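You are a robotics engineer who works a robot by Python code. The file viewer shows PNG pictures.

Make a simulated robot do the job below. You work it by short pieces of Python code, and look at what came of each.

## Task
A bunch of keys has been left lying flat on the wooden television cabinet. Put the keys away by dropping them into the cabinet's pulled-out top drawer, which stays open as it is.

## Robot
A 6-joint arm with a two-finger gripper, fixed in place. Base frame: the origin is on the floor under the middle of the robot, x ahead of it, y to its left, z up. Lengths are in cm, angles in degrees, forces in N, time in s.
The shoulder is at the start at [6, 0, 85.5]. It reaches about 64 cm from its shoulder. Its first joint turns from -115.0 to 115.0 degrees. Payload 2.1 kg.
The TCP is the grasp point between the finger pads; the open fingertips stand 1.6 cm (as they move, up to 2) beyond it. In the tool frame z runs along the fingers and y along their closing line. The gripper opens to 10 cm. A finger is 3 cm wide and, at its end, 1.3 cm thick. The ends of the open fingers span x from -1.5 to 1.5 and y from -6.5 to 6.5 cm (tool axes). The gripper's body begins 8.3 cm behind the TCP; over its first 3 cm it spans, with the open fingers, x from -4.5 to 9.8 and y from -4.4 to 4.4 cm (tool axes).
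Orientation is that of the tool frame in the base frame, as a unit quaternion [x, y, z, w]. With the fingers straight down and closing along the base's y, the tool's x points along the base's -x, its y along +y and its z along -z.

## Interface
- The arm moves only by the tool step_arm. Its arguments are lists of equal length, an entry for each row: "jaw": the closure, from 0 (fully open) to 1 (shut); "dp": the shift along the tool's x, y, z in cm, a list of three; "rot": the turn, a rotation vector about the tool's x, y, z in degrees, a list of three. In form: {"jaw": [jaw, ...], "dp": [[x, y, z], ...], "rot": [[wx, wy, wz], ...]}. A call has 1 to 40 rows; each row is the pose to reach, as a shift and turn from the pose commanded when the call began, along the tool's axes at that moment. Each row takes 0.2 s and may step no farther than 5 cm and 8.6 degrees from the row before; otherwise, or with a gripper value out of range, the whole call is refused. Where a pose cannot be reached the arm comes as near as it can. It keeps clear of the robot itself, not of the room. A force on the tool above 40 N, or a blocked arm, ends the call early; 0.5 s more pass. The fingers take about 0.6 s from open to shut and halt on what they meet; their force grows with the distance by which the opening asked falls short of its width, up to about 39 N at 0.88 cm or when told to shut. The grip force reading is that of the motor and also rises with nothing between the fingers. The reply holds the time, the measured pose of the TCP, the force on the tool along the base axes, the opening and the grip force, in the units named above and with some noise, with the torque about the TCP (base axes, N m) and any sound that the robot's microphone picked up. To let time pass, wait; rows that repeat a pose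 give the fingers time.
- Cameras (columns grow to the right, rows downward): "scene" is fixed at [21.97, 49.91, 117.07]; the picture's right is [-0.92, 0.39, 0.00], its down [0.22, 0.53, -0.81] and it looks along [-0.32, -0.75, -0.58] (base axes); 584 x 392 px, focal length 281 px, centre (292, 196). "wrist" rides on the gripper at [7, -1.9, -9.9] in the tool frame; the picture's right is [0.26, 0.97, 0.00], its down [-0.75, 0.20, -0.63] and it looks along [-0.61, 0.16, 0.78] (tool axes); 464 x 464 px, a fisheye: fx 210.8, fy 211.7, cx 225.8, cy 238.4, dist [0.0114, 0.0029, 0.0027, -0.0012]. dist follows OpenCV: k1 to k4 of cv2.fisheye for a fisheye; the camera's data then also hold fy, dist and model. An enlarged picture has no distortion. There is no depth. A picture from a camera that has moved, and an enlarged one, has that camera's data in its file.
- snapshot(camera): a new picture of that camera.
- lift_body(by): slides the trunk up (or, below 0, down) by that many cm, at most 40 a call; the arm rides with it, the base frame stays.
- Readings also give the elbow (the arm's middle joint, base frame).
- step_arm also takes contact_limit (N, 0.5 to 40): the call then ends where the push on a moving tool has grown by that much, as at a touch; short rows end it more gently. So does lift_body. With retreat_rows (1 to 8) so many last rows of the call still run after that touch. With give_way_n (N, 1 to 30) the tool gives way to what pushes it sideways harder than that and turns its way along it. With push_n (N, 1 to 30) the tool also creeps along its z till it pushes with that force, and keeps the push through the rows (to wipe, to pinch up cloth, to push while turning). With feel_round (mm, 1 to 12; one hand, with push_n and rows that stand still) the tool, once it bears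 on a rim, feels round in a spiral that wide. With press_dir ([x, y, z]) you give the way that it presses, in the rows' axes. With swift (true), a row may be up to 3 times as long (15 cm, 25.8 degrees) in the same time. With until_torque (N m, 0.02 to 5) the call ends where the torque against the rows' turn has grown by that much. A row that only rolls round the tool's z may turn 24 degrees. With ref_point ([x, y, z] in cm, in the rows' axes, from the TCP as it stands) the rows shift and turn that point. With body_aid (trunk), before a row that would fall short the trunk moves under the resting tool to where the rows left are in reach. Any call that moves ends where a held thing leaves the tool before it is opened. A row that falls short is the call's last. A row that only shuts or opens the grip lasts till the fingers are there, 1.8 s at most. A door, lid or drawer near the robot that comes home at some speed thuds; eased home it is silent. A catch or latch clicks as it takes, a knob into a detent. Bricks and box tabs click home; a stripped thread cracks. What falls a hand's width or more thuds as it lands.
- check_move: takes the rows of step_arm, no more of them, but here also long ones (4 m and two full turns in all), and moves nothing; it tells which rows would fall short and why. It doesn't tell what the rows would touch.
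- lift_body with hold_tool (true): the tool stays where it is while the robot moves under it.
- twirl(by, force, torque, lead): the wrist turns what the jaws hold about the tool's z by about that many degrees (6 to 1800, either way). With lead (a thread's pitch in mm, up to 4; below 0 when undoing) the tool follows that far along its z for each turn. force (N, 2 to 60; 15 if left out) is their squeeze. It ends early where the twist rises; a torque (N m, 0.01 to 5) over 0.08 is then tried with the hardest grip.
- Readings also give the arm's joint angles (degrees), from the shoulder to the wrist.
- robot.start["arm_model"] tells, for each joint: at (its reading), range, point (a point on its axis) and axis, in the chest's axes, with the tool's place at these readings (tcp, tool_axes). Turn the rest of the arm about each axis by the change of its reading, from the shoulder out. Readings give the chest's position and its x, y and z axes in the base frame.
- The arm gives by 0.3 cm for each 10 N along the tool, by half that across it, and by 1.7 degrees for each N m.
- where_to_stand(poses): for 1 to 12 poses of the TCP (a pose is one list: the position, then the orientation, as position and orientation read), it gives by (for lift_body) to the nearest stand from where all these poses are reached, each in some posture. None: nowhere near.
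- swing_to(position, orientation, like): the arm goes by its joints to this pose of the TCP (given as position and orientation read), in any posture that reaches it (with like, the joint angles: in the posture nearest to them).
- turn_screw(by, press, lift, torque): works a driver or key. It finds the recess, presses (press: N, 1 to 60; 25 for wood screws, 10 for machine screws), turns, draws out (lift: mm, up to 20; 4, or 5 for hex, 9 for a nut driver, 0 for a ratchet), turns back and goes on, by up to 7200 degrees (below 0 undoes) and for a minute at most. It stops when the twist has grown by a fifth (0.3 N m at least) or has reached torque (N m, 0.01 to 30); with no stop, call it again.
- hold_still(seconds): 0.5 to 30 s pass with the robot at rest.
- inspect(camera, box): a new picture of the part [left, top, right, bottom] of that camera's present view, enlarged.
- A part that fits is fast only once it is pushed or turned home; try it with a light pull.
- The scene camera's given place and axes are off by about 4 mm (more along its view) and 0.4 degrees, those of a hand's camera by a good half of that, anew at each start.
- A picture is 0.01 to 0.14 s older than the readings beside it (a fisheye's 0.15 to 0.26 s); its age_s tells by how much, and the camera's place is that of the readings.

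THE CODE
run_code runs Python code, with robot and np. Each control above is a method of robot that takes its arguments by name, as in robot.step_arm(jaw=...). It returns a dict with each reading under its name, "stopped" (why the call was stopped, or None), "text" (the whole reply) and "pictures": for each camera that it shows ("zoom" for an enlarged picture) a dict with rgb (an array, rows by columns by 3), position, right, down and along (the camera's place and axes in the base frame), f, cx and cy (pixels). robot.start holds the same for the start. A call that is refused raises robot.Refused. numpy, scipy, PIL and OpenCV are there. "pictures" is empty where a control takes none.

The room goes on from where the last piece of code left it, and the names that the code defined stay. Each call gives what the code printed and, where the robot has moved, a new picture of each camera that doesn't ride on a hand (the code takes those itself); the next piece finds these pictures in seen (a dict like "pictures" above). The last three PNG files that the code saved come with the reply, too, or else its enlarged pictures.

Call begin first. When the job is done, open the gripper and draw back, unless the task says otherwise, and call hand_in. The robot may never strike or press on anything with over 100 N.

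Request:
begin()

```text
The code runs in /workdir/runs/start0.
time_s: 0.0
position: [36.45, -5.81, 90.7]
orientation: [0.0, 1.0, 0.0, 0.0]
wrist_force: [0.0, 0.1, 0.2]
moment: [0.0, -0.02, -0.01]
opening: 9.98
grip_force: 0.1
joint angles: [10.8, 27.7, 0.0, 43.3, 0.0, 108.9, -10.8]
elbow: [18.52, -2.32, 103.59]
trunk travel left (down, up): [-49.0, 50.0]
chest position: [0.03, 0.03, 85.57]
chest axes: [[1.0, -0.0002, 0.0], [0.0002, 1.0, -0.0001], [0.0, 0.0001, 1.0]]
at 0 s; pictures: scene
```

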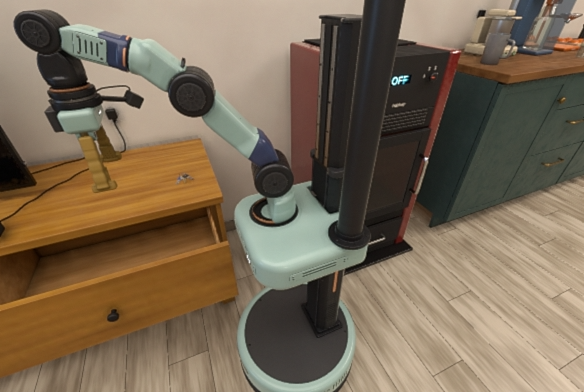

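```python
from PIL import Image
import json
def save(p,name,scale=1):
    im=Image.fromarray(np.asarray(p['rgb']).astype(np.uint8))
    if scale!=1: im=im.resize((int(im.width*scale),int(im.height*scale)),Image.LANCZOS)
    im.save(name)
print({k:v for k,v in robot.start.items() if k not in('pictures','text')})
s=robot.snapshot(camera='scene')
print({k:v for k,v in s['pictures']['scene'].items() if k!='rgb'})
save(s['pictures']['scene'],'scene.png',2)
z=robot.inspect(camera='scene',box=[150,150,220,200])
print({k:v for k,v in z['pictures']['zoom'].items() if k!='rgb'})
save(z['pictures']['zoom'],'z.png')
w=robot.snapshot(camera='wrist')
print({k:v for k,v in w['pictures']['wrist'].items() if k!='rgb'})
save(w['pictures']['wrist'],'w.png',2)
```

```text
{'stopped': None, 'time_s': 0.0, 'position': [36.45, -5.81, 90.7], 'orientation': [0.0, 1.0, 0.0, 0.0], 'wrist_force': [0.0, 0.1, 0.2], 'moment': [0.0, -0.02, -0.01], 'opening': 9.98, 'grip_force': 0.1, 'joint angles': [10.8, 27.7, 0.0, 43.3, 0.0, 108.9, -10.8], 'elbow': [18.52, -2.32, 103.59], 'trunk travel left (down, up)': [-49.0, 50.0], 'chest position': [0.03, 0.03, 85.57], 'chest axes': [[1.0, -0.0002, 0.0], [0.0002, 1.0, -0.0001], [0.0, 0.0001, 1.0]], 'arm_model': {'at': [10.83, 27.72, 0.0, 43.34, 0.0, 108.93, -10.82], 'range': [[-112.0, 112.0], [-18.0, 155.0], [0.0, 0.0], [2.0, 147.0], [-164.0, 164.0], [-115.0, 115.0], [-172.0, 172.0]], 'point': [[6.0, -0.01, -10.0], [6.0, -0.01, 0.0], [8.99, -0.58, 5.8], [18.59, -2.42, 17.94], [23.62, -3.39, 22.87], [36.36, -5.82, 27.32], [36.36, -5.82, 20.32]], 'axis': [[0.0, 0.0001, -1.0], [0.1879, 0.9822, 0.0001], [0.0, 0.0, 0.0], [0.1879, 0.9822, 0.0001], [0.929, -0.1778, 0.3245], [0.188, 0.9822, 0.0], [0.0001, 0.0, -1.0]], 'slides': [False, False, False, False, False, False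, False], 'tcp': [36.36, -5.82, 5.32], 'tool_axes': [[-1.0, 0.0002, -0.0001], [0.0002, 1.0, 0.0], [0.0001, 0.0, -1.0]]}}
{'position': array([ 21.97,  49.91, 117.07]), 'right': array([-0.9223,  0.3865,  0.    ]), 'down': array([ 0.224 ,  0.5344, -0.815 ]), 'along': array([-0.315 , -0.7517, -0.5794]), 'f': 280.8, 'cx': 292.0, 'cy': 196.0, 'age_s': 0.025}
{'position': array([ 21.97,  49.91, 117.07]), 'right': array([-0.9223,  0.3865,  0.    ]), 'down': array([ 0.224 ,  0.5344, -0.815 ]), 'along': array([-0.315 , -0.7517, -0.5794]), 'f': 2201.8, 'cx': 1130.9, 'cy': 360.6, 'age_s': 0.025}
{'position': array([ 29.24,  -7.65, 100.7 ]), 'right': array([-2.569e-01,  9.664e-01, -2.000e-04]), 'down': array([0.7512, 0.1999, 0.6291]), 'along': array([ 0.608 ,  0.1615, -0.7774]), 'f': 210.8, 'cx': 225.8, 'cy': 238.4, 'fy': 211.7, 'dist': array([ 0.0114,  0.0029,  0.0027, -0.0012]), 'model': 'fisheye', 'age_s': 0.207}
at 0 s; pictures: scene.png, z.png, w.png
```

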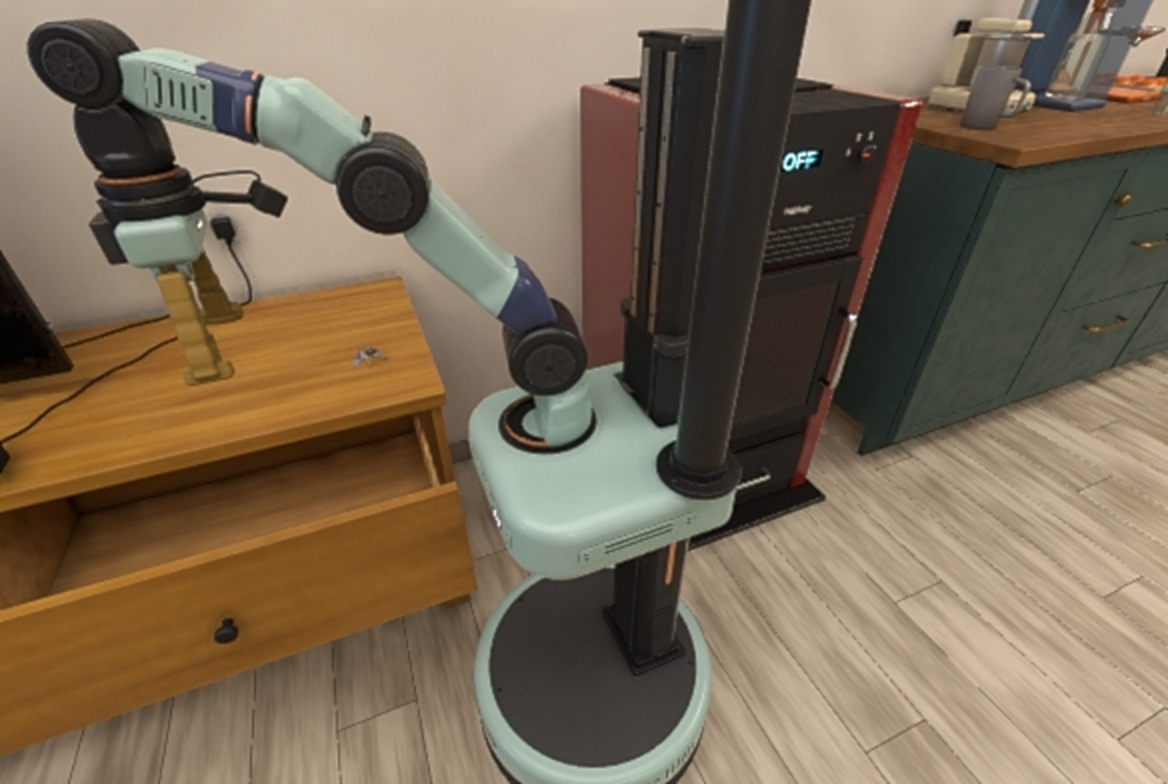

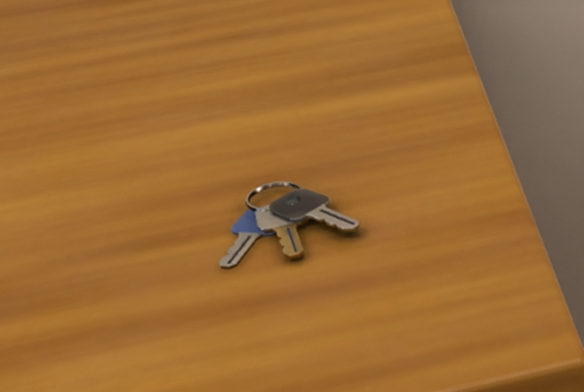

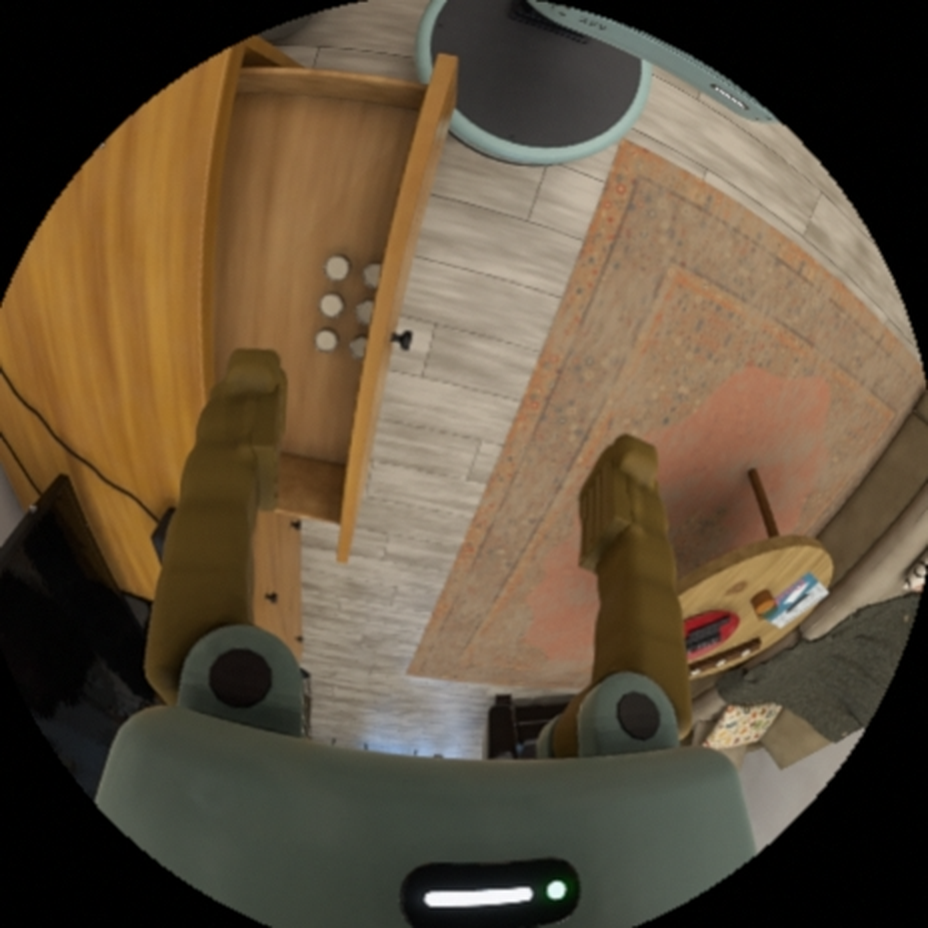

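```python
import cv2
from scipy.spatial.transform import Rotation as R
def ray(p,u,v):
    if p.get('model')=='fisheye':
        K=np.array([[p['f'],0,p['cx']],[0,p['fy'],p['cy']],[0,0,1.]])
        x=(u-p['cx'])/p['f']; y=(v-p['cy'])/p['fy']; td=np.hypot(x,y); k=p['dist']; t=td
        for _ in range(20): t=td/(1+k[0]*t**2+k[1]*t**4+k[2]*t**6+k[3]*t**8)
        d=np.array([x/td*np.sin(t),y/td*np.sin(t),np.cos(t)])
    else:
        d=np.array([(u-p['cx'])/p['f'],(v-p['cy'])/p['f'],1.])
    d=d[0]*np.array(p['right'])+d[1]*np.array(p['down'])+d[2]*np.array(p['along'])
    return np.array(p['position'],float),d/np.linalg.norm(d)
def tri(*rs):
    A=np.zeros((3,3));b=np.zeros(3)
    for o,d in rs:
        M=np.eye(3)-np.outer(d,d);A+=M;b+=M@o
    x=np.linalg.solve(A,b)
    return x.round(2),[round(float(np.linalg.norm(np.cross(x-o,d))),2) for o,d in rs]
def onz(p,u,v,z):
    o,d=ray(p,u,v); return (o+d*(z-o[2])/d[2]).round(2)
def proj(p,X):
    d=np.array(X,float)-p['position']; c=np.array([d@p['right'],d@p['down'],d@p['along']])
    if p.get('model')=='fisheye':
        r=np.hypot(c[0],c[1]);t=np.arctan2(r,c[2]);k=p['dist'];td=t*(1+k[0]*t**2+k[1]*t**4+k[2]*t**6+k[3]*t**8)
        return np.array([p['cx']+p['f']*td*c[0]/r,p['cy']+p['fy']*td*c[1]/r])
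    return np.array([p['cx']+p['f']*c[0]/c[2],p['cy']+p['f']*c[1]/c[2]])
S0=s['pictures']['scene'];W0=w['pictures']['wrist'];Z0=z['pictures']['zoom']
print('drawer corner',tri(ray(S0,456/2,486/2),ray(W0,457/2,57/2)))
print('knob',tri(ray(S0,226/2,632/2),ray(W0,407/2,340/2)))
print('top corner',tri(ray(S0,445/2,397/2),ray(W0,243/2,43/2)))
for h in (45,50,55,60): print(h,onz(Z0,290,220,h),onz(S0,445/2,397/2,h),onz(S0,400/2,277/2,h),onz(S0,0,495/2,h))
```

```text
drawer corner (array([ 16.72, -10.5 ,  59.35]), [0.18, 0.18])
knob (array([49.97, -8.29, 46.97]), [0.13, 0.13])
top corner (array([ 15.74, -30.64,  60.09]), [2.04, 2.04])
45 [ 25.1  -77.66  45.  ] [ 11.56 -53.6   45.  ] [  11.72 -122.66   45.  ] [ 89.72 -54.47  45.  ]
50 [ 24.89 -68.81  50.  ] [ 12.28 -46.42  50.  ] [  12.43 -110.69   50.  ] [ 85.02 -47.23  50.  ]
55 [ 24.67 -59.96  55.  ] [ 13.01 -39.24  55.  ] [ 13.14 -98.72  55.  ] [ 80.32 -39.98  55.  ]
60 [ 24.45 -51.11  60.  ] [ 13.73 -32.06  60.  ] [ 13.85 -86.74  60.  ] [ 75.62 -32.74  60.  ]
at 0 s; pictures: none, as the robot has not moved
```

```python
state={'r':robot.start,'jaw':0.0}
def brief(r):
    print({k:r.get(k) for k in ('stopped','time_s','position','orientation','wrist_force','moment','opening','grip_force','joint angles')})
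def Rdown(yaw):
    return R.from_euler('z',yaw,degrees=True)*R.from_quat([0,1,0,0])
def rows_to(pos,rot=None,step=3.0,astep=6.0,jaw=None,n=None):
    r=state['r'];p0=np.array(r['position']);R0=R.from_quat(r['orientation'])
    dp=R0.inv().apply(np.array(pos,float)-p0)
    rv=np.zeros(3) if rot is None else (R0.inv()*rot).as_rotvec(degrees=True)
    if n is None: n=int(max(1,np.ceil(np.linalg.norm(dp)/step),np.ceil(np.linalg.norm(rv)/astep)))
    j=state['jaw'] if jaw is None else jaw
    return dict(jaw=[j]*n,dp=[(dp*(i+1)/n).tolist() for i in range(n)],rot=[(rv*(i+1)/n).tolist() for i in range(n)])
def move(pos,rot=None,step=3.0,astep=6.0,jaw=None,n=None,**kw):
    rows=rows_to(pos,rot,step,astep,jaw,n)
    r=robot.step_arm(**rows,**kw);state['r']=r;state['jaw']=rows['jaw'][-1];brief(r);return r
def wsnap(name=None,scale=2):
    p=robot.snapshot(camera='wrist')['pictures']['wrist']
    if name: save(p,name,scale)
    return p
def zoom(cam,box,name=None,scale=1):
    p=robot.inspect(camera=cam,box=[int(b) for b in box])['pictures']['zoom']
    if name: save(p,name,scale)
    return p
rows=rows_to([27,-44,82],Rdown(-60))
print(robot.check_move(**rows)['text'])
```

```text
would fall short: row 8, 9, 10, 11, 12, 13, 14 (row 8: the arm is stretched; short by 2.7 cm and 4.0 degrees; no clear posture reaches the last pose from here; with body_aid the robot looks for a place from which the rows are in reach)
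at 0 s; pictures: scene
```

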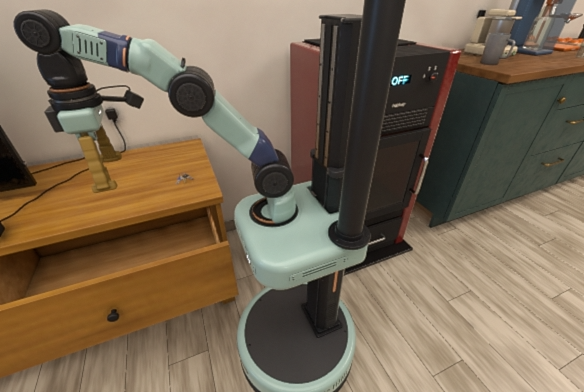

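```python
rows=rows_to([22,-29,82],Rdown(-65))
c=robot.check_move(**rows);print(c['text'])
if 'would fall short' not in c['text']:
    move([22,-29,82],Rdown(-65))
    W1=wsnap('w.png')
```

```text
every row is in reach
{'stopped': None, 'time_s': 2.7, 'position': [21.78, -29.04, 82.05], 'orientation': [0.538, 0.843, 0.002, 0.0], 'wrist_force': [0.1, 0.3, -0.3], 'moment': [-0.01, -0.02, 0.01], 'opening': 9.98, 'grip_force': 0.1, 'joint angles': [61.6, 27.2, 0.0, 69.9, 0.2, 83.0, 3.4]}
at 3 s; pictures: scene, w.png
```

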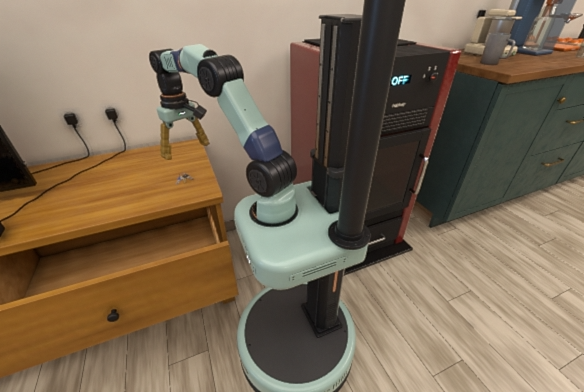

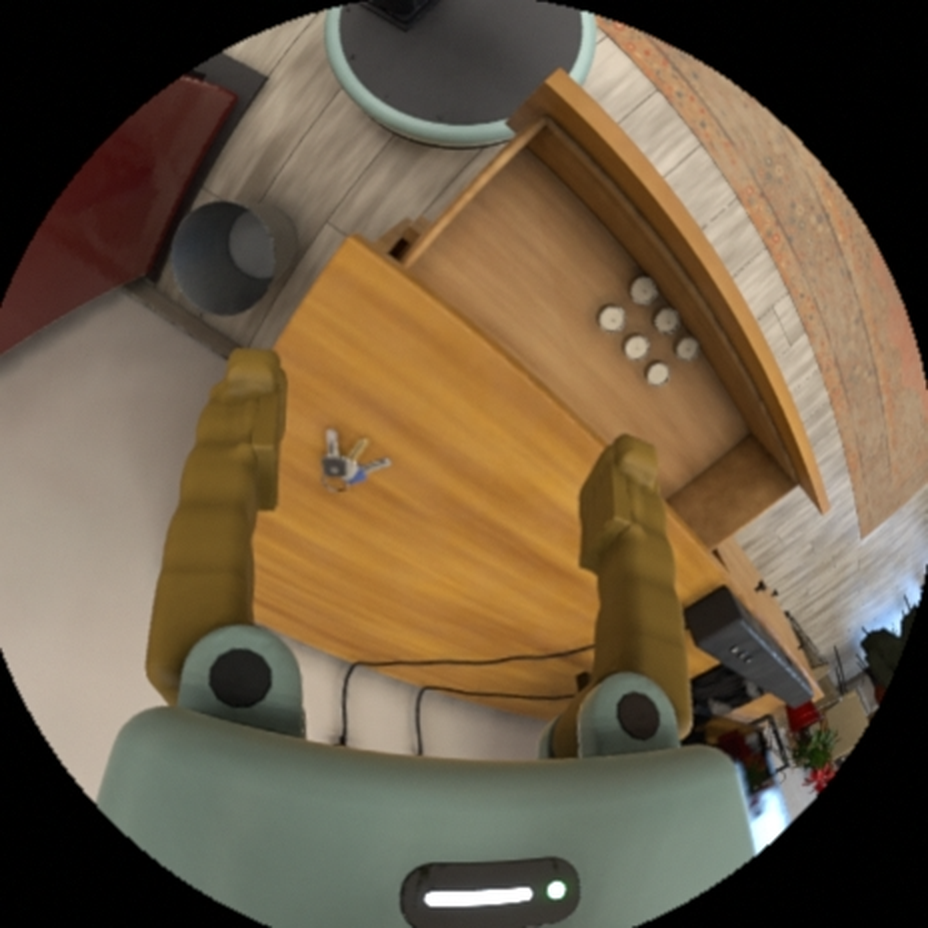

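```python
Z1=zoom('wrist',[145,200,210,265],'z1.png')
print({k:v for k,v in Z1.items() if k!='rgb'},Z1['rgb'].shape)
Zs=zoom('scene',[165,166,205,192],'zs.png')
print({k:v for k,v in Zs.items() if k!='rgb'},Zs['rgb'].shape)
print('top corner',tri(ray(S0,445/2,397/2),ray(W1,349/2,236/2)))
print('drawer corner',tri(ray(S0,456/2,486/2),ray(W1,560/2,68/2),ray(W0,457/2,57/2)))
```

```text
{'position': array([ 17.02, -23.44,  91.82]), 'right': array([0.768 , 0.6404, 0.0034]), 'down': array([ 0.4962, -0.5985,  0.6288]), 'along': array([ 0.4048, -0.4813, -0.7775]), 'f': 1397.9, 'cx': 569.1, 'cy': 273.9, 'age_s': 0.218} (464, 464, 3)
{'position': array([ 21.97,  49.91, 117.07]), 'right': array([-0.9223,  0.3865,  0.    ]), 'down': array([ 0.224 ,  0.5344, -0.815 ]), 'along': array([-0.315 , -0.7517, -0.5794]), 'f': 4100.2, 'cx': 1854.2, 'cy': 444.2, 'age_s': 0.037} (392, 584, 3)
top corner (array([ 13.76, -30.42,  61.15]), [0.14, 0.14])
drawer corner (array([ 16.64, -10.81,  58.9 ]), [0.22, 0.21, 0.34])
at 3 s; pictures: z1.png, zs.png
```

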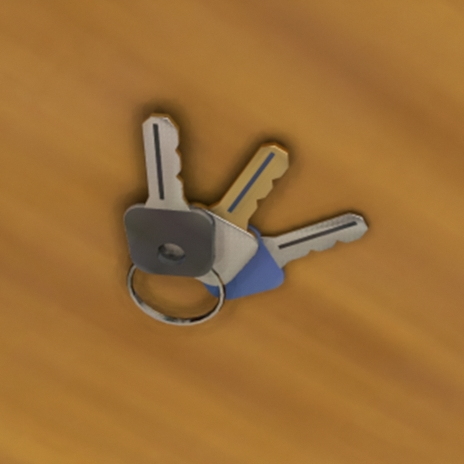

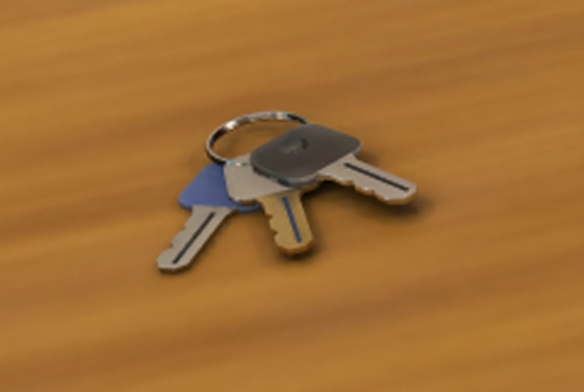

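```python
pairs={'blue tip':((166,267),(361,222)),'gold tip':((297,250),(275,148)),'black tip':((412,191),(157,117)),'black hole':((294,146),(172,251)),'ring far':((255,113),(178,322)),'blue corner':((180,200),(283,284))}
for k,(a,b) in pairs.items(): print(k,tri(ray(Zs,*a),ray(Z1,*b)))
print(robot.start['arm_model'])
```

```text
blue tip (array([ 27.31, -44.05,  62.19]), [0.23, 0.23])
gold tip (array([ 24.25, -43.36,  62.37]), [0.23, 0.23])
black tip (array([ 21.35, -43.88,  63.11]), [0.18, 0.18])
black hole (array([ 23.79, -47.48,  62.94]), [0.24, 0.24])
ring far (array([ 24.78, -49.05,  63.34]), [0.03, 0.03])
blue corner (array([ 26.79, -47.1 ,  62.27]), [0.17, 0.17])
{'at': [10.83, 27.72, 0.0, 43.34, 0.0, 108.93, -10.82], 'range': [[-112.0, 112.0], [-18.0, 155.0], [0.0, 0.0], [2.0, 147.0], [-164.0, 164.0], [-115.0, 115.0], [-172.0, 172.0]], 'point': [[6.0, -0.01, -10.0], [6.0, -0.01, 0.0], [8.99, -0.58, 5.8], [18.59, -2.42, 17.94], [23.62, -3.39, 22.87], [36.36, -5.82, 27.32], [36.36, -5.82, 20.32]], 'axis': [[0.0, 0.0001, -1.0], [0.1879, 0.9822, 0.0001], [0.0, 0.0, 0.0], [0.1879, 0.9822, 0.0001], [0.929, -0.1778, 0.3245], [0.188, 0.9822, 0.0], [0.0001, 0.0, -1.0]], 'slides': [False, False, False, False, False, False, False], 'tcp': [36.36, -5.82, 5.32], 'tool_axes': [[-1.0, 0.0002, -0.0001], [0.0002, 1.0, 0.0], [0.0001, 0.0, -1.0]]}
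at 3 s; pictures: none, as the robot has not moved
```

```python
def Rlean(yaw,lean):
    return R.from_euler('z',yaw,degrees=True)*R.from_euler('y',-lean,degrees=True)*R.from_quat([0,1,0,0])
Rg=Rlean(-68.5,24);print(Rg.as_matrix().round(3))
K=np.array([24.4,-46.8,62.8]);zt=Rg.apply([0,0,1])
P=K-10*zt
c=robot.check_move(**rows_to(P,Rg));print(c['text'])
if 'would fall short' not in c['text']:
    move(P,Rg,step=2,astep=4)
    robot.hold_still(seconds=0.5)
    W2=wsnap('w.png')
    u=proj(W2,K);print(u)
    Z2=zoom('wrist',[u[0]-50,u[1]-55,u[0]+50,u[1]+45],'z2.png',2)
```

```text
[[-0.335  0.93   0.149]
 [ 0.85   0.367 -0.378]
 [-0.407  0.    -0.914]]
every row is in reach
{'stopped': None, 'time_s': 4.9, 'position': [22.93, -43.05, 72.09], 'orientation': [0.55, 0.809, -0.118, 0.171], 'wrist_force': [0.5, -0.5, 0.2], 'moment': [0.06, 0.0, 0.04], 'opening': 9.98, 'grip_force': 0.0, 'joint angles': [68.5, 46.3, 0.0, 70.0, -0.2, 39.7, 0.0]}
[225.64883594 167.7384501 ]
at 5 s; pictures: scene, w.png, z2.png
```

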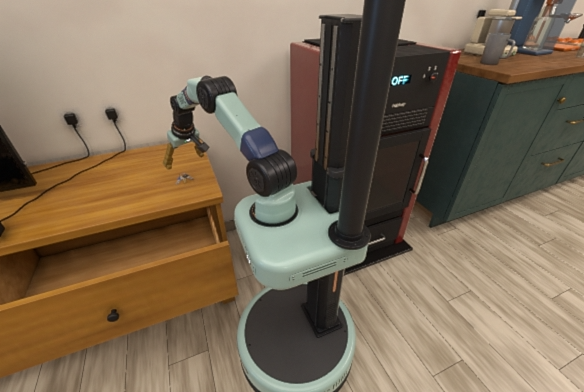

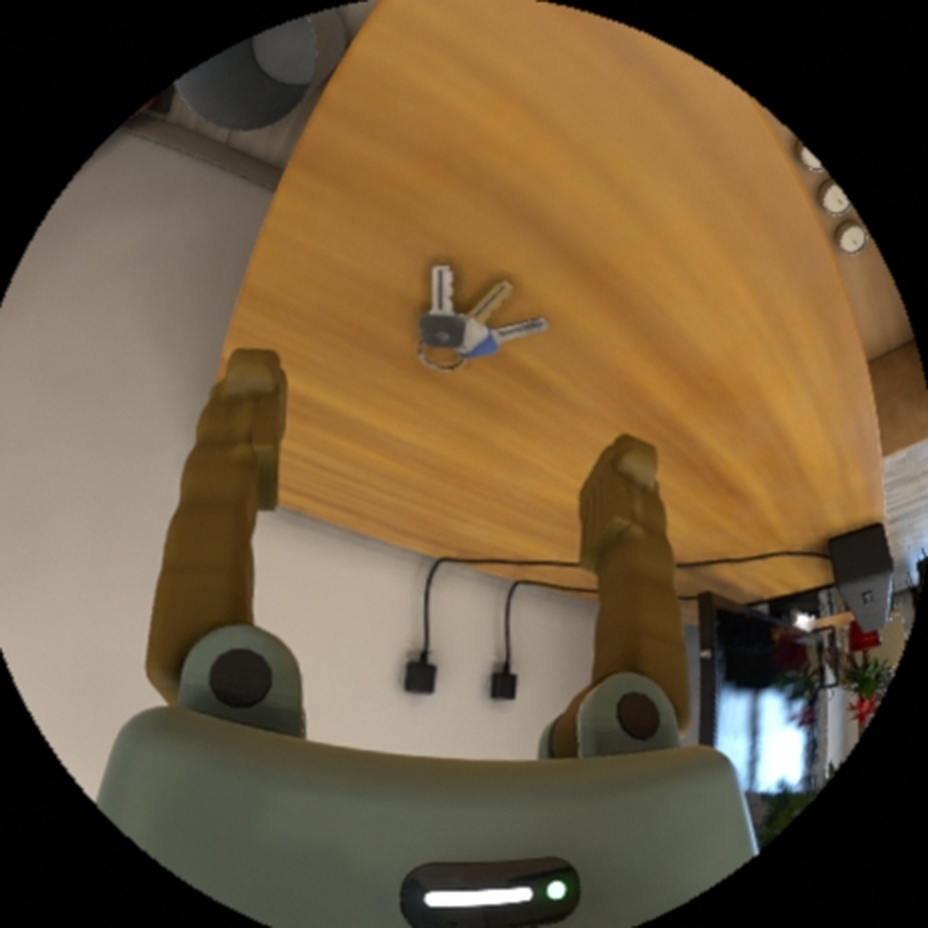

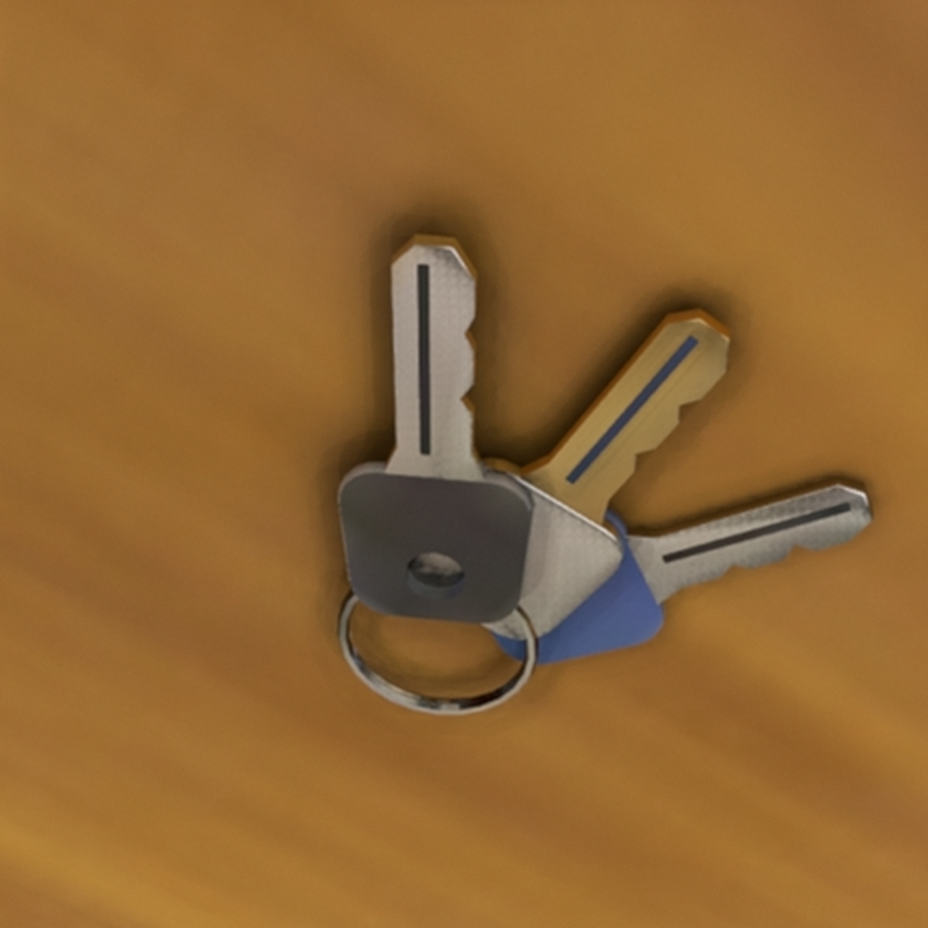

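```python
pairs2={'blue tip':(862,497),'gold tip':(708,322),'black tip':(433,245),'black hole':(436,570),'ring far':(445,708),'blue corner':(660,628)}
for k,(a,b) in pairs.items():
    c=np.array(pairs2[k])/2
    print(k,tri(ray(Zs,*a),ray(Z1,*b),ray(Z2,*c)),tri(ray(Z1,*b),ray(Z2,*c)))
def topdown(p,c,z,half=5,px=90,name=None,pts=()):
    n=int(2*half*px);g=(np.arange(n)/px-half)
    X,Y=np.meshgrid(c[0]+g,c[1]-g)
    D=np.stack([X,Y,np.full_like(X,z)],-1)-p['position']
    a=D@p['along'];u=p['cx']+p['f']*(D@p['right'])/a;v=p['cy']+p['f']*(D@p['down'])/a
    im=cv2.remap(np.asarray(p['rgb']).astype(np.uint8),u.astype(np.float32),v.astype(np.float32),cv2.INTER_CUBIC)
    for x in range(int(np.ceil(c[0]-half)),int(c[0]+half)+1):
        i=int((x-c[0]+half)*px);cv2.line(im,(i,0),(i,n),(255,255,255),1);cv2.putText(im,str(x),(i+2,14),0,0.5,(255,255,255))
    for y in range(int(np.ceil(c[1]-half)),int(np.floor(c[1]+half))+1):
        i=int((c[1]+half-y)*px);cv2.line(im,(0,i),(n,i),(255,255,255),1);cv2.putText(im,str(y),(2,i-2),0,0.5,(255,255,255))
    for q in pts: cv2.circle(im,(int((q[0]-c[0]+half)*px),int((c[1]+half-q[1])*px)),5,(255,0,0),-1)
    if name: Image.fromarray(im).save(name)
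    return im
topdown(Z2,[24.5,-46],62.6,name='td.png')
r=robot.step_arm(jaw=[0.35]*4,dp=[[0,0,0]]*4,rot=[[0,0,0]]*4);state['r']=r;state['jaw']=0.35;brief(r)
W3=wsnap('w.png')
u=proj(S0,r['position'])
Zf=zoom('scene',[u[0]-36,u[1]-20,u[0]+36,u[1]+28],'zf.png',1.5)
```

```text
blue tip (array([ 27.23, -43.37,  62.67]), [0.24, 0.39, 0.25]) (array([ 26.27, -42.26,  64.37]), [0.14, 0.14])
gold tip (array([ 24.24, -42.7 ,  62.87]), [0.21, 0.4, 0.23]) (array([ 23.28, -41.2 ,  65.32]), [0.07, 0.07])
black tip (array([ 21.39, -43.38,  63.49]), [0.14, 0.32, 0.2]) (array([ 20.62, -41.19,  66.75]), [0.04, 0.04])
black hole (array([ 23.8 , -46.89,  63.33]), [0.21, 0.36, 0.21]) (array([ 22.98, -45.06,  65.46]), [0.16, 0.16])
ring far (array([ 24.78, -48.15,  63.95]), [0.13, 0.33, 0.28]) (array([ 24.31, -47.03,  65.23]), [0.26, 0.26])
blue corner (array([ 26.73, -46.33,  62.78]), [0.17, 0.37, 0.26]) (array([ 25.85, -44.97,  64.49]), [0.2, 0.2])
{'stopped': None, 'time_s': 6.8, 'position': [22.97, -43.02, 72.09], 'orientation': [0.549, 0.809, -0.118, 0.172], 'wrist_force': [0.3, -0.1, -0.3], 'moment': [0.0, -0.01, 0.0], 'opening': 6.49, 'grip_force': 0.0, 'joint angles': [68.4, 46.2, 0.0, 70.3, -0.3, 39.4, 0.1]}
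at 7 s; pictures: scene, td.png, w.png, zf.png
```

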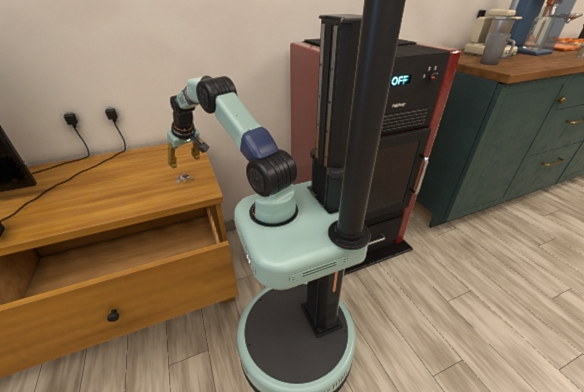

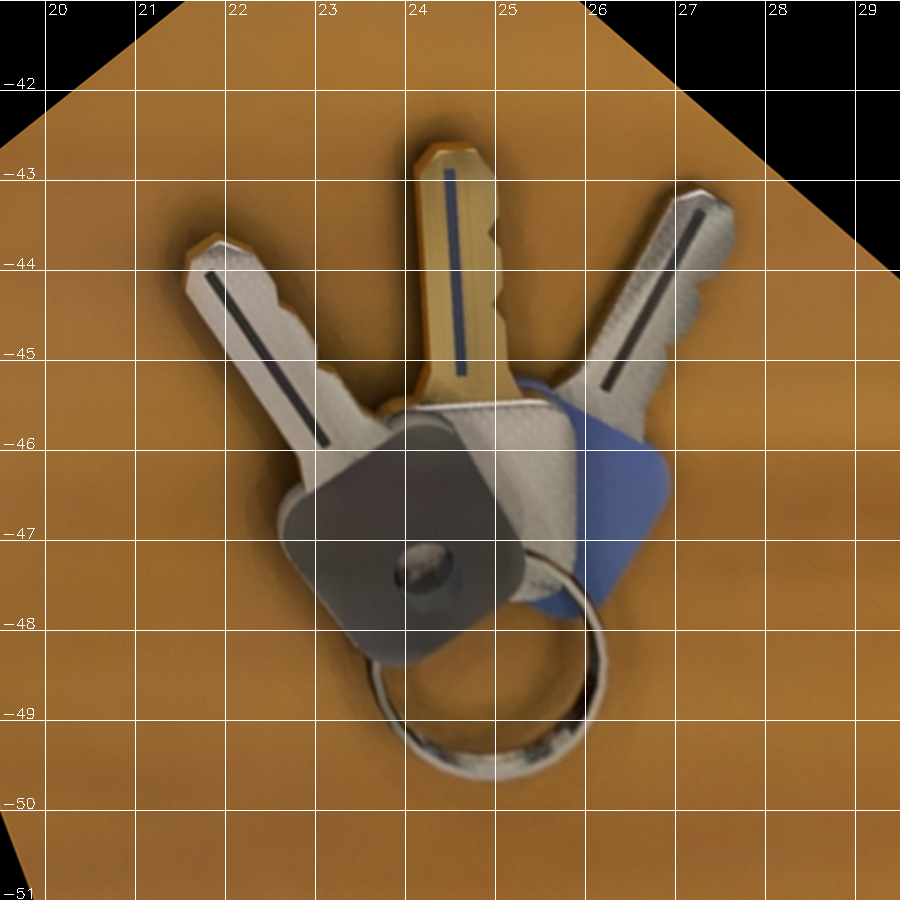

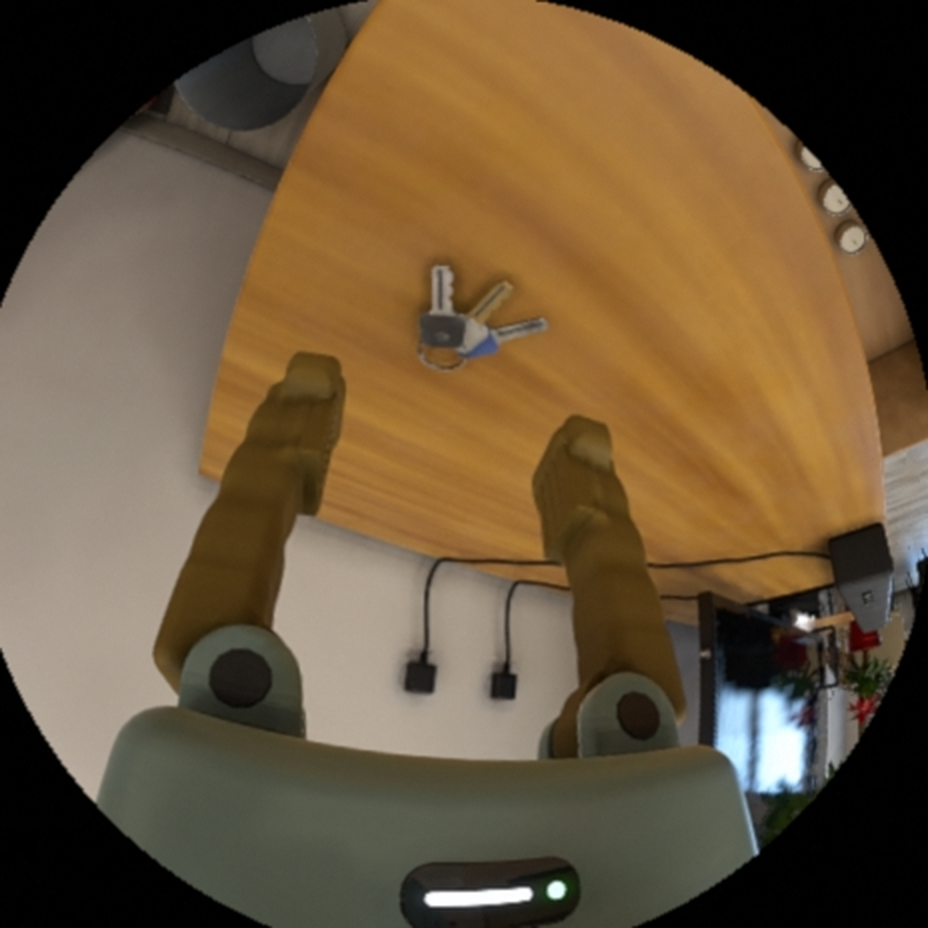

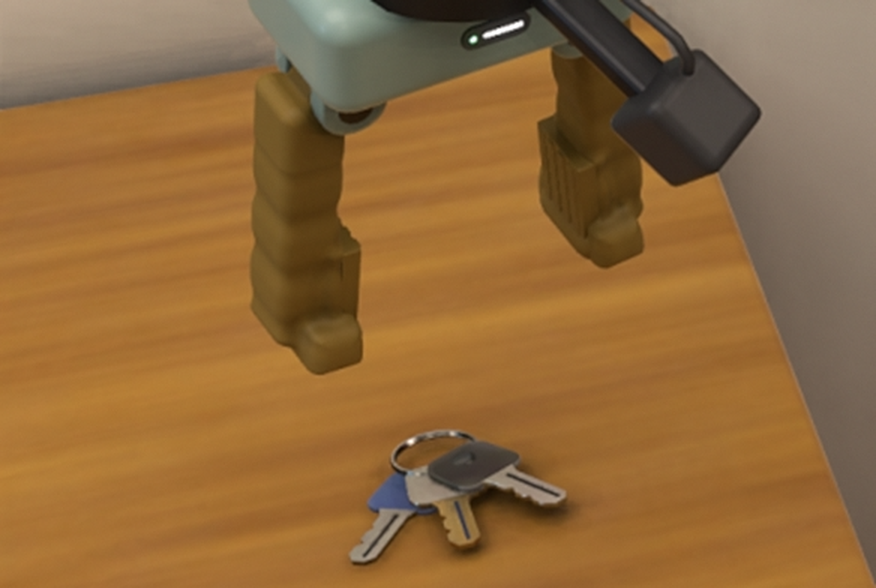

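```python
Rg=Rlean(-88,25.5);zt=Rg.apply([0,0,1]);xt=Rg.apply([1,0,0])
G=np.array([24.7,-46.6,64.3])
print(robot.check_move(**rows_to(G,Rg))['text'])
move(G+[0,0.5,3.8],Rg,step=1.5,astep=4)
r=robot.hold_still(seconds=0.6);state['r']=r;brief(r)
W3=wsnap('w.png')
u=proj(W3,K);print(u)
Z3=zoom('wrist',[u[0]-75,u[1]-80,u[0]+75,u[1]+70],'z3.png',2)
u=proj(S0,K+[0,0,2])
Zf=zoom('scene',[u[0]-30,u[1]-22,u[0]+30,u[1]+18],'zf.png',1.5)
```

```text
every row is in reach
{'stopped': None, 'time_s': 8.5, 'position': [24.85, -46.03, 68.17], 'orientation': [0.678, 0.701, -0.155, 0.16], 'wrist_force': [0.0, -0.2, 0.4], 'moment': [0.0, 0.04, -0.04], 'opening': 6.49, 'grip_force': 0.0, 'joint angles': [63.2, 64.2, 0.0, 46.5, -14.6, 46.5, 32.8]}
{'stopped': None, 'time_s': 9.1, 'position': [24.8, -46.03, 68.17], 'orientation': [0.677, 0.701, -0.155, 0.161], 'wrist_force': [-0.4, 0.5, -0.4], 'moment': [0.0, 0.03, -0.02], 'opening': 6.49, 'grip_force': 0.1, 'joint angles': [63.3, 64.1, 0.0, 46.8, -14.6, 46.3, 32.7]}
[227.16764329 171.02047151]
at 9 s; pictures: scene, w.png, z3.png, zf.png
```

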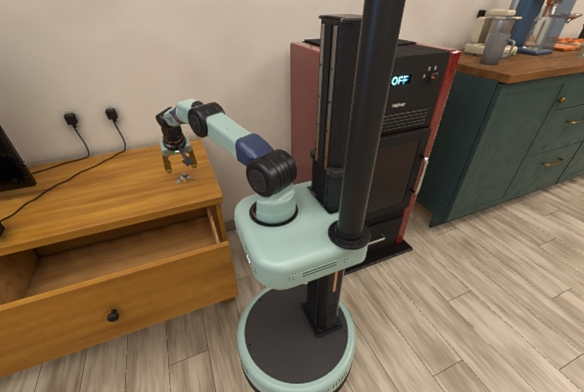

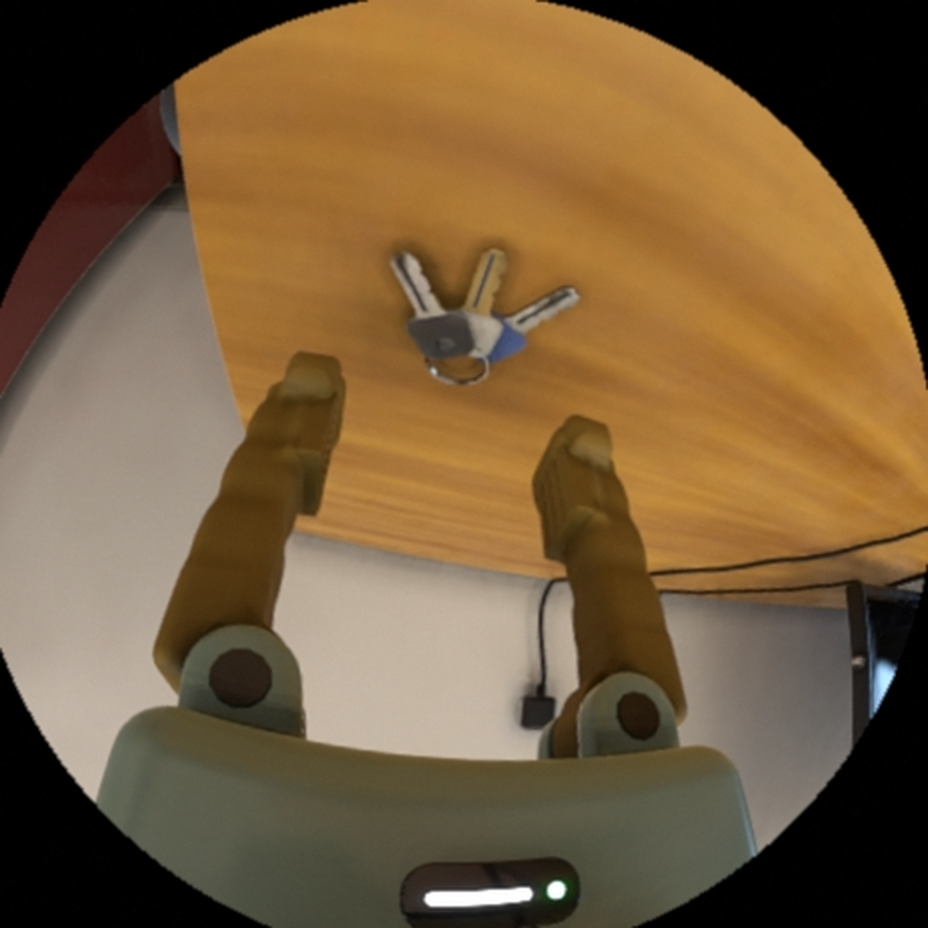

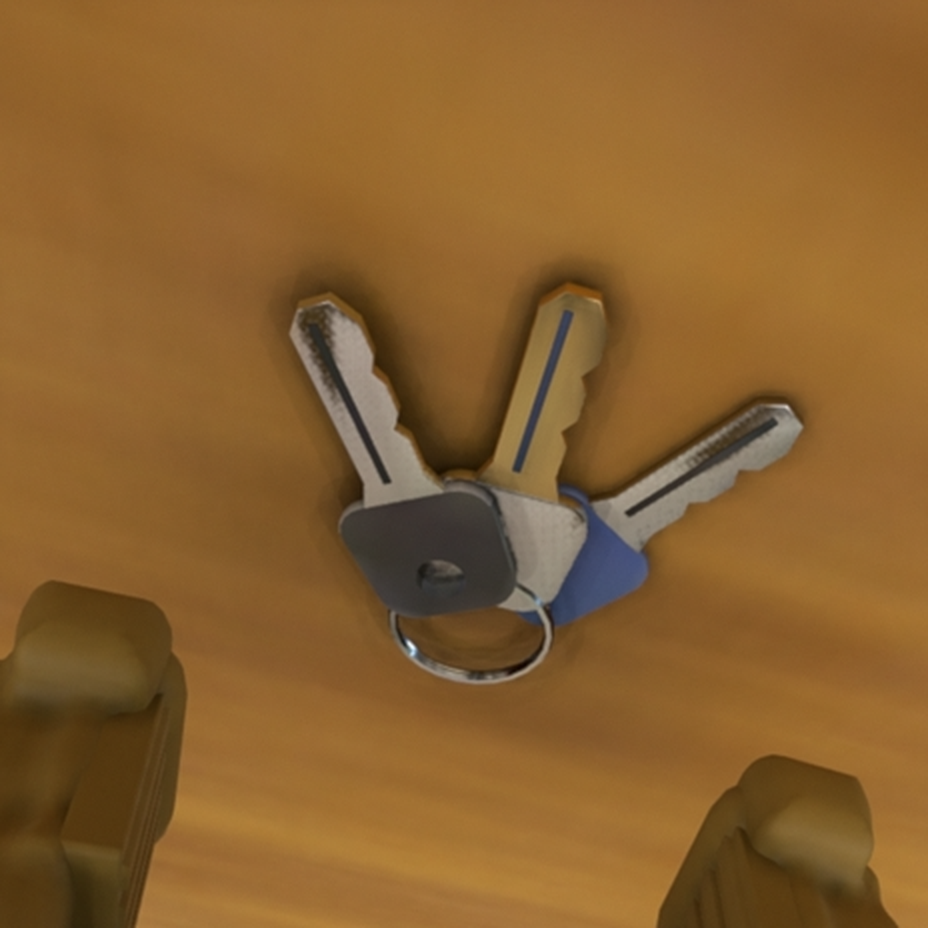

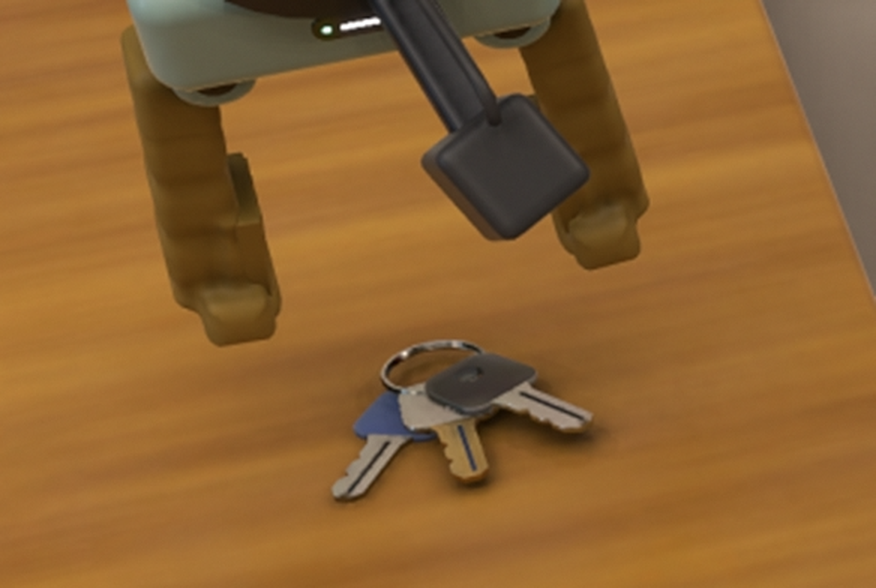

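```python
pairs3={'blue tip':(790,414),'gold tip':(575,295),'black tip':(316,303),'black hole':(442,575),'ring far':(482,678),'blue corner':(645,575)}
for k,(a,b) in pairs.items():
    c=np.array(pairs2[k])/2;d=np.array(pairs3[k])/2
    print(k,tri(ray(Zs,*a),ray(Z3,*d)),tri(ray(Z2,*c),ray(Z3,*d)))
r=move([24.65,-46.3,63.6],Rg,n=24,contact_limit=3)
r=robot.hold_still(seconds=0.6);state['r']=r;brief(r)
W4=wsnap('w.png')
u=proj(W4,K);print(u)
Z4=zoom('wrist',[u[0]-85,u[1]-90,u[0]+85,u[1]+80],'z4.png',2)
u=proj(S0,K+[0,0,2])
Zf=zoom('scene',[u[0]-30,u[1]-22,u[0]+30,u[1]+18],'zf.png',1.5)
```

```text
blue tip (array([ 27.37, -42.88,  62.95]), [0.09, 0.09]) (array([ 27.76, -43.56,  61.89]), [0.02, 0.02])
gold tip (array([ 24.41, -42.23,  63.12]), [0.02, 0.02]) (array([ 24.5 , -42.65,  62.51]), [0.04, 0.04])
black tip (array([ 21.66, -42.81,  63.77]), [0.14, 0.14]) (array([ 21.74, -43.68,  62.64]), [0.06, 0.06])
black hole (array([ 23.97, -45.77,  63.99]), [0.0, 0.0]) (array([ 24.2 , -47.29,  62.58]), [0.03, 0.03])
ring far (array([ 24.76, -46.53,  64.76]), [0.1, 0.1]) (array([ 25.29, -48.54,  63.28]), [0.06, 0.06])
blue corner (array([ 26.82, -45.67,  63.12]), [0.07, 0.07]) (array([ 27.08, -46.39,  62.32]), [0.03, 0.03])
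{'stopped': "stopped in row 23: the force on the tool changed by as much as was asked; the commanded pose now lies on the row's line, as far along as the tool got", 'time_s': 14.1, 'position': [24.63, -46.22, 64.29], 'orientation': [0.678, 0.702, -0.152, 0.158], 'wrist_force': [0.4, 0.2, 0.4], 'moment': [-0.01, 0.03, 0.0], 'opening': 6.49, 'grip_force': 0.1, 'joint angles': [63.6, 70.3, 0.0, 45.0, -15.0, 42.3, 33.5]}
{'stopped': None, 'time_s': 14.7, 'position': [24.63, -46.22, 64.29], 'orientation': [0.678, 0.702, -0.151, 0.159], 'wrist_force': [0.5, 0.5, 1.5], 'moment': [0.03, 0.02, 0.01], 'opening': 6.49, 'grip_force': 0.0, 'joint angles': [63.6, 70.3, 0.0, 45.0, -15.0, 42.3, 33.5]}
[222.86674084 215.55132665]
at 15 s; pictures: scene, w.png, z4.png, zf.png
```

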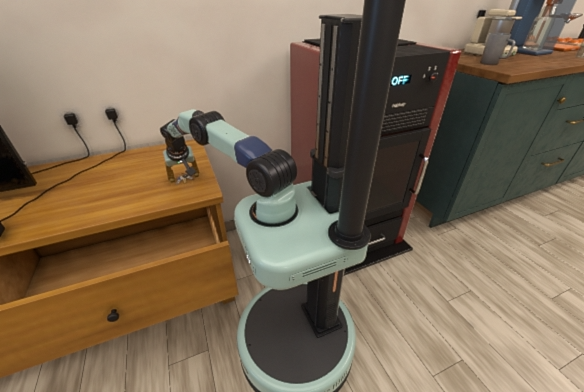

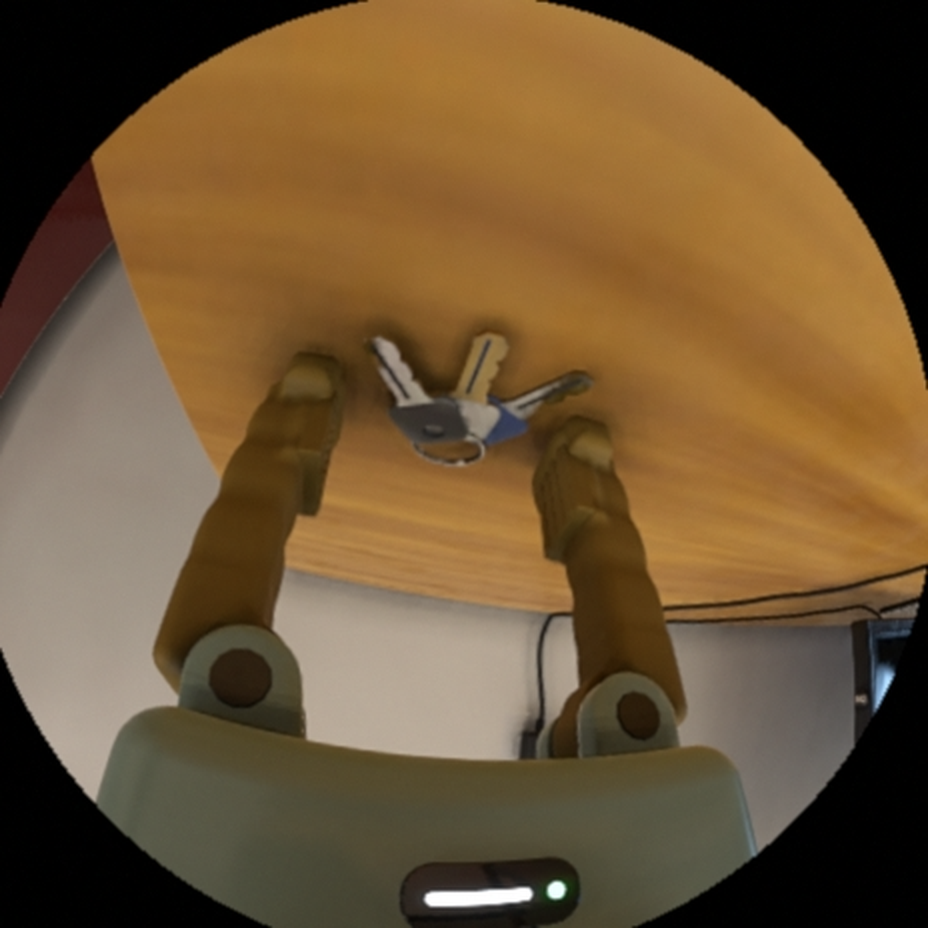

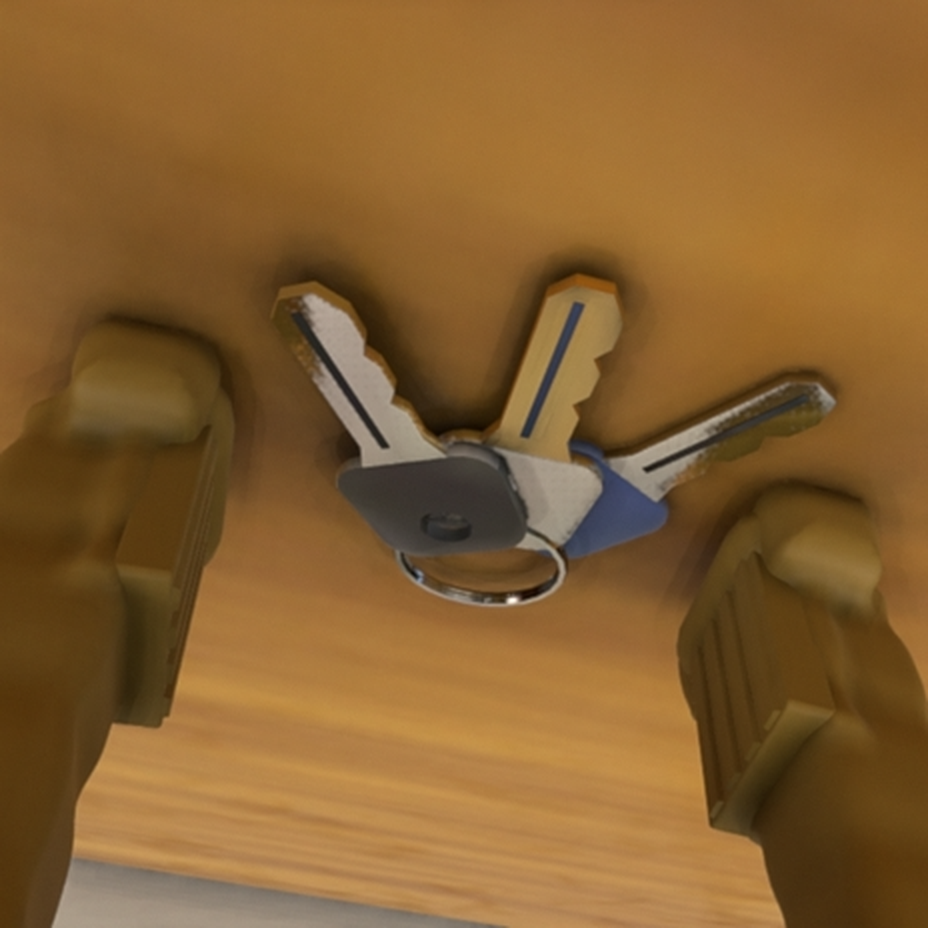

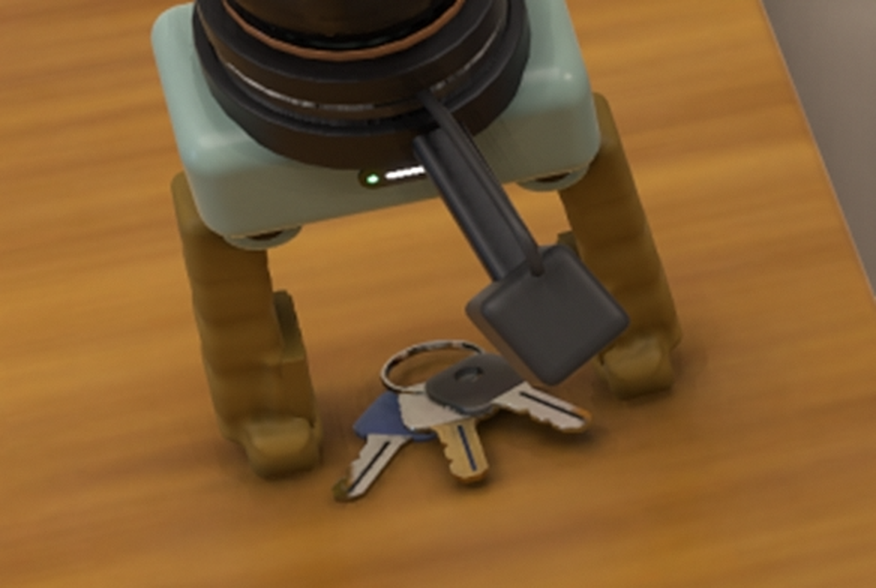

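```python
r=move([24.75,-46.55,64.42],Rg,n=3)
js=[0.39,0.43,0.47,0.51,0.55,0.58,0.61,0.61,0.61]
r=robot.step_arm(jaw=js,dp=[[0,0,0]]*len(js),rot=[[0,0,0]]*len(js));state['r']=r;state['jaw']=js[-1];brief(r)
r=robot.hold_still(seconds=0.5);state['r']=r;brief(r)
Z5=zoom('wrist',[140,130,310,300],'z5.png',2)
u=proj(S0,K+[0,0,2])
Zf=zoom('scene',[u[0]-30,u[1]-22,u[0]+30,u[1]+18],'zf.png',1.5)
```

```text
{'stopped': None, 'time_s': 15.6, 'position': [24.65, -46.69, 64.23], 'orientation': [0.677, 0.702, -0.154, 0.155], 'wrist_force': [-0.3, -1.0, -0.2], 'moment': [0.02, 0.02, 0.02], 'opening': 6.49, 'grip_force': 0.1, 'joint angles': [63.6, 73.6, 0.0, 37.8, -14.4, 46.4, 32.2]}
{'stopped': None, 'time_s': 18.7, 'position': [24.85, -46.56, 64.33], 'orientation': [0.677, 0.702, -0.154, 0.158], 'wrist_force': [-0.6, 0.0, 3.0], 'moment': [0.01, -0.05, 0.05], 'opening': 3.85, 'grip_force': 0.0, 'joint angles': [63.6, 72.6, 0.0, 39.9, -14.6, 45.0, 32.6]}
{'stopped': None, 'time_s': 19.2, 'position': [24.85, -46.56, 64.32], 'orientation': [0.677, 0.702, -0.154, 0.158], 'wrist_force': [0.5, -0.4, 2.7], 'moment': [-0.03, -0.06, -0.02], 'opening': 3.92, 'grip_force': 0.0, 'joint angles': [63.6, 72.6, 0.0, 39.9, -14.6, 45.1, 32.6]}
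at 19 s; pictures: scene, z5.png, zf.png
```

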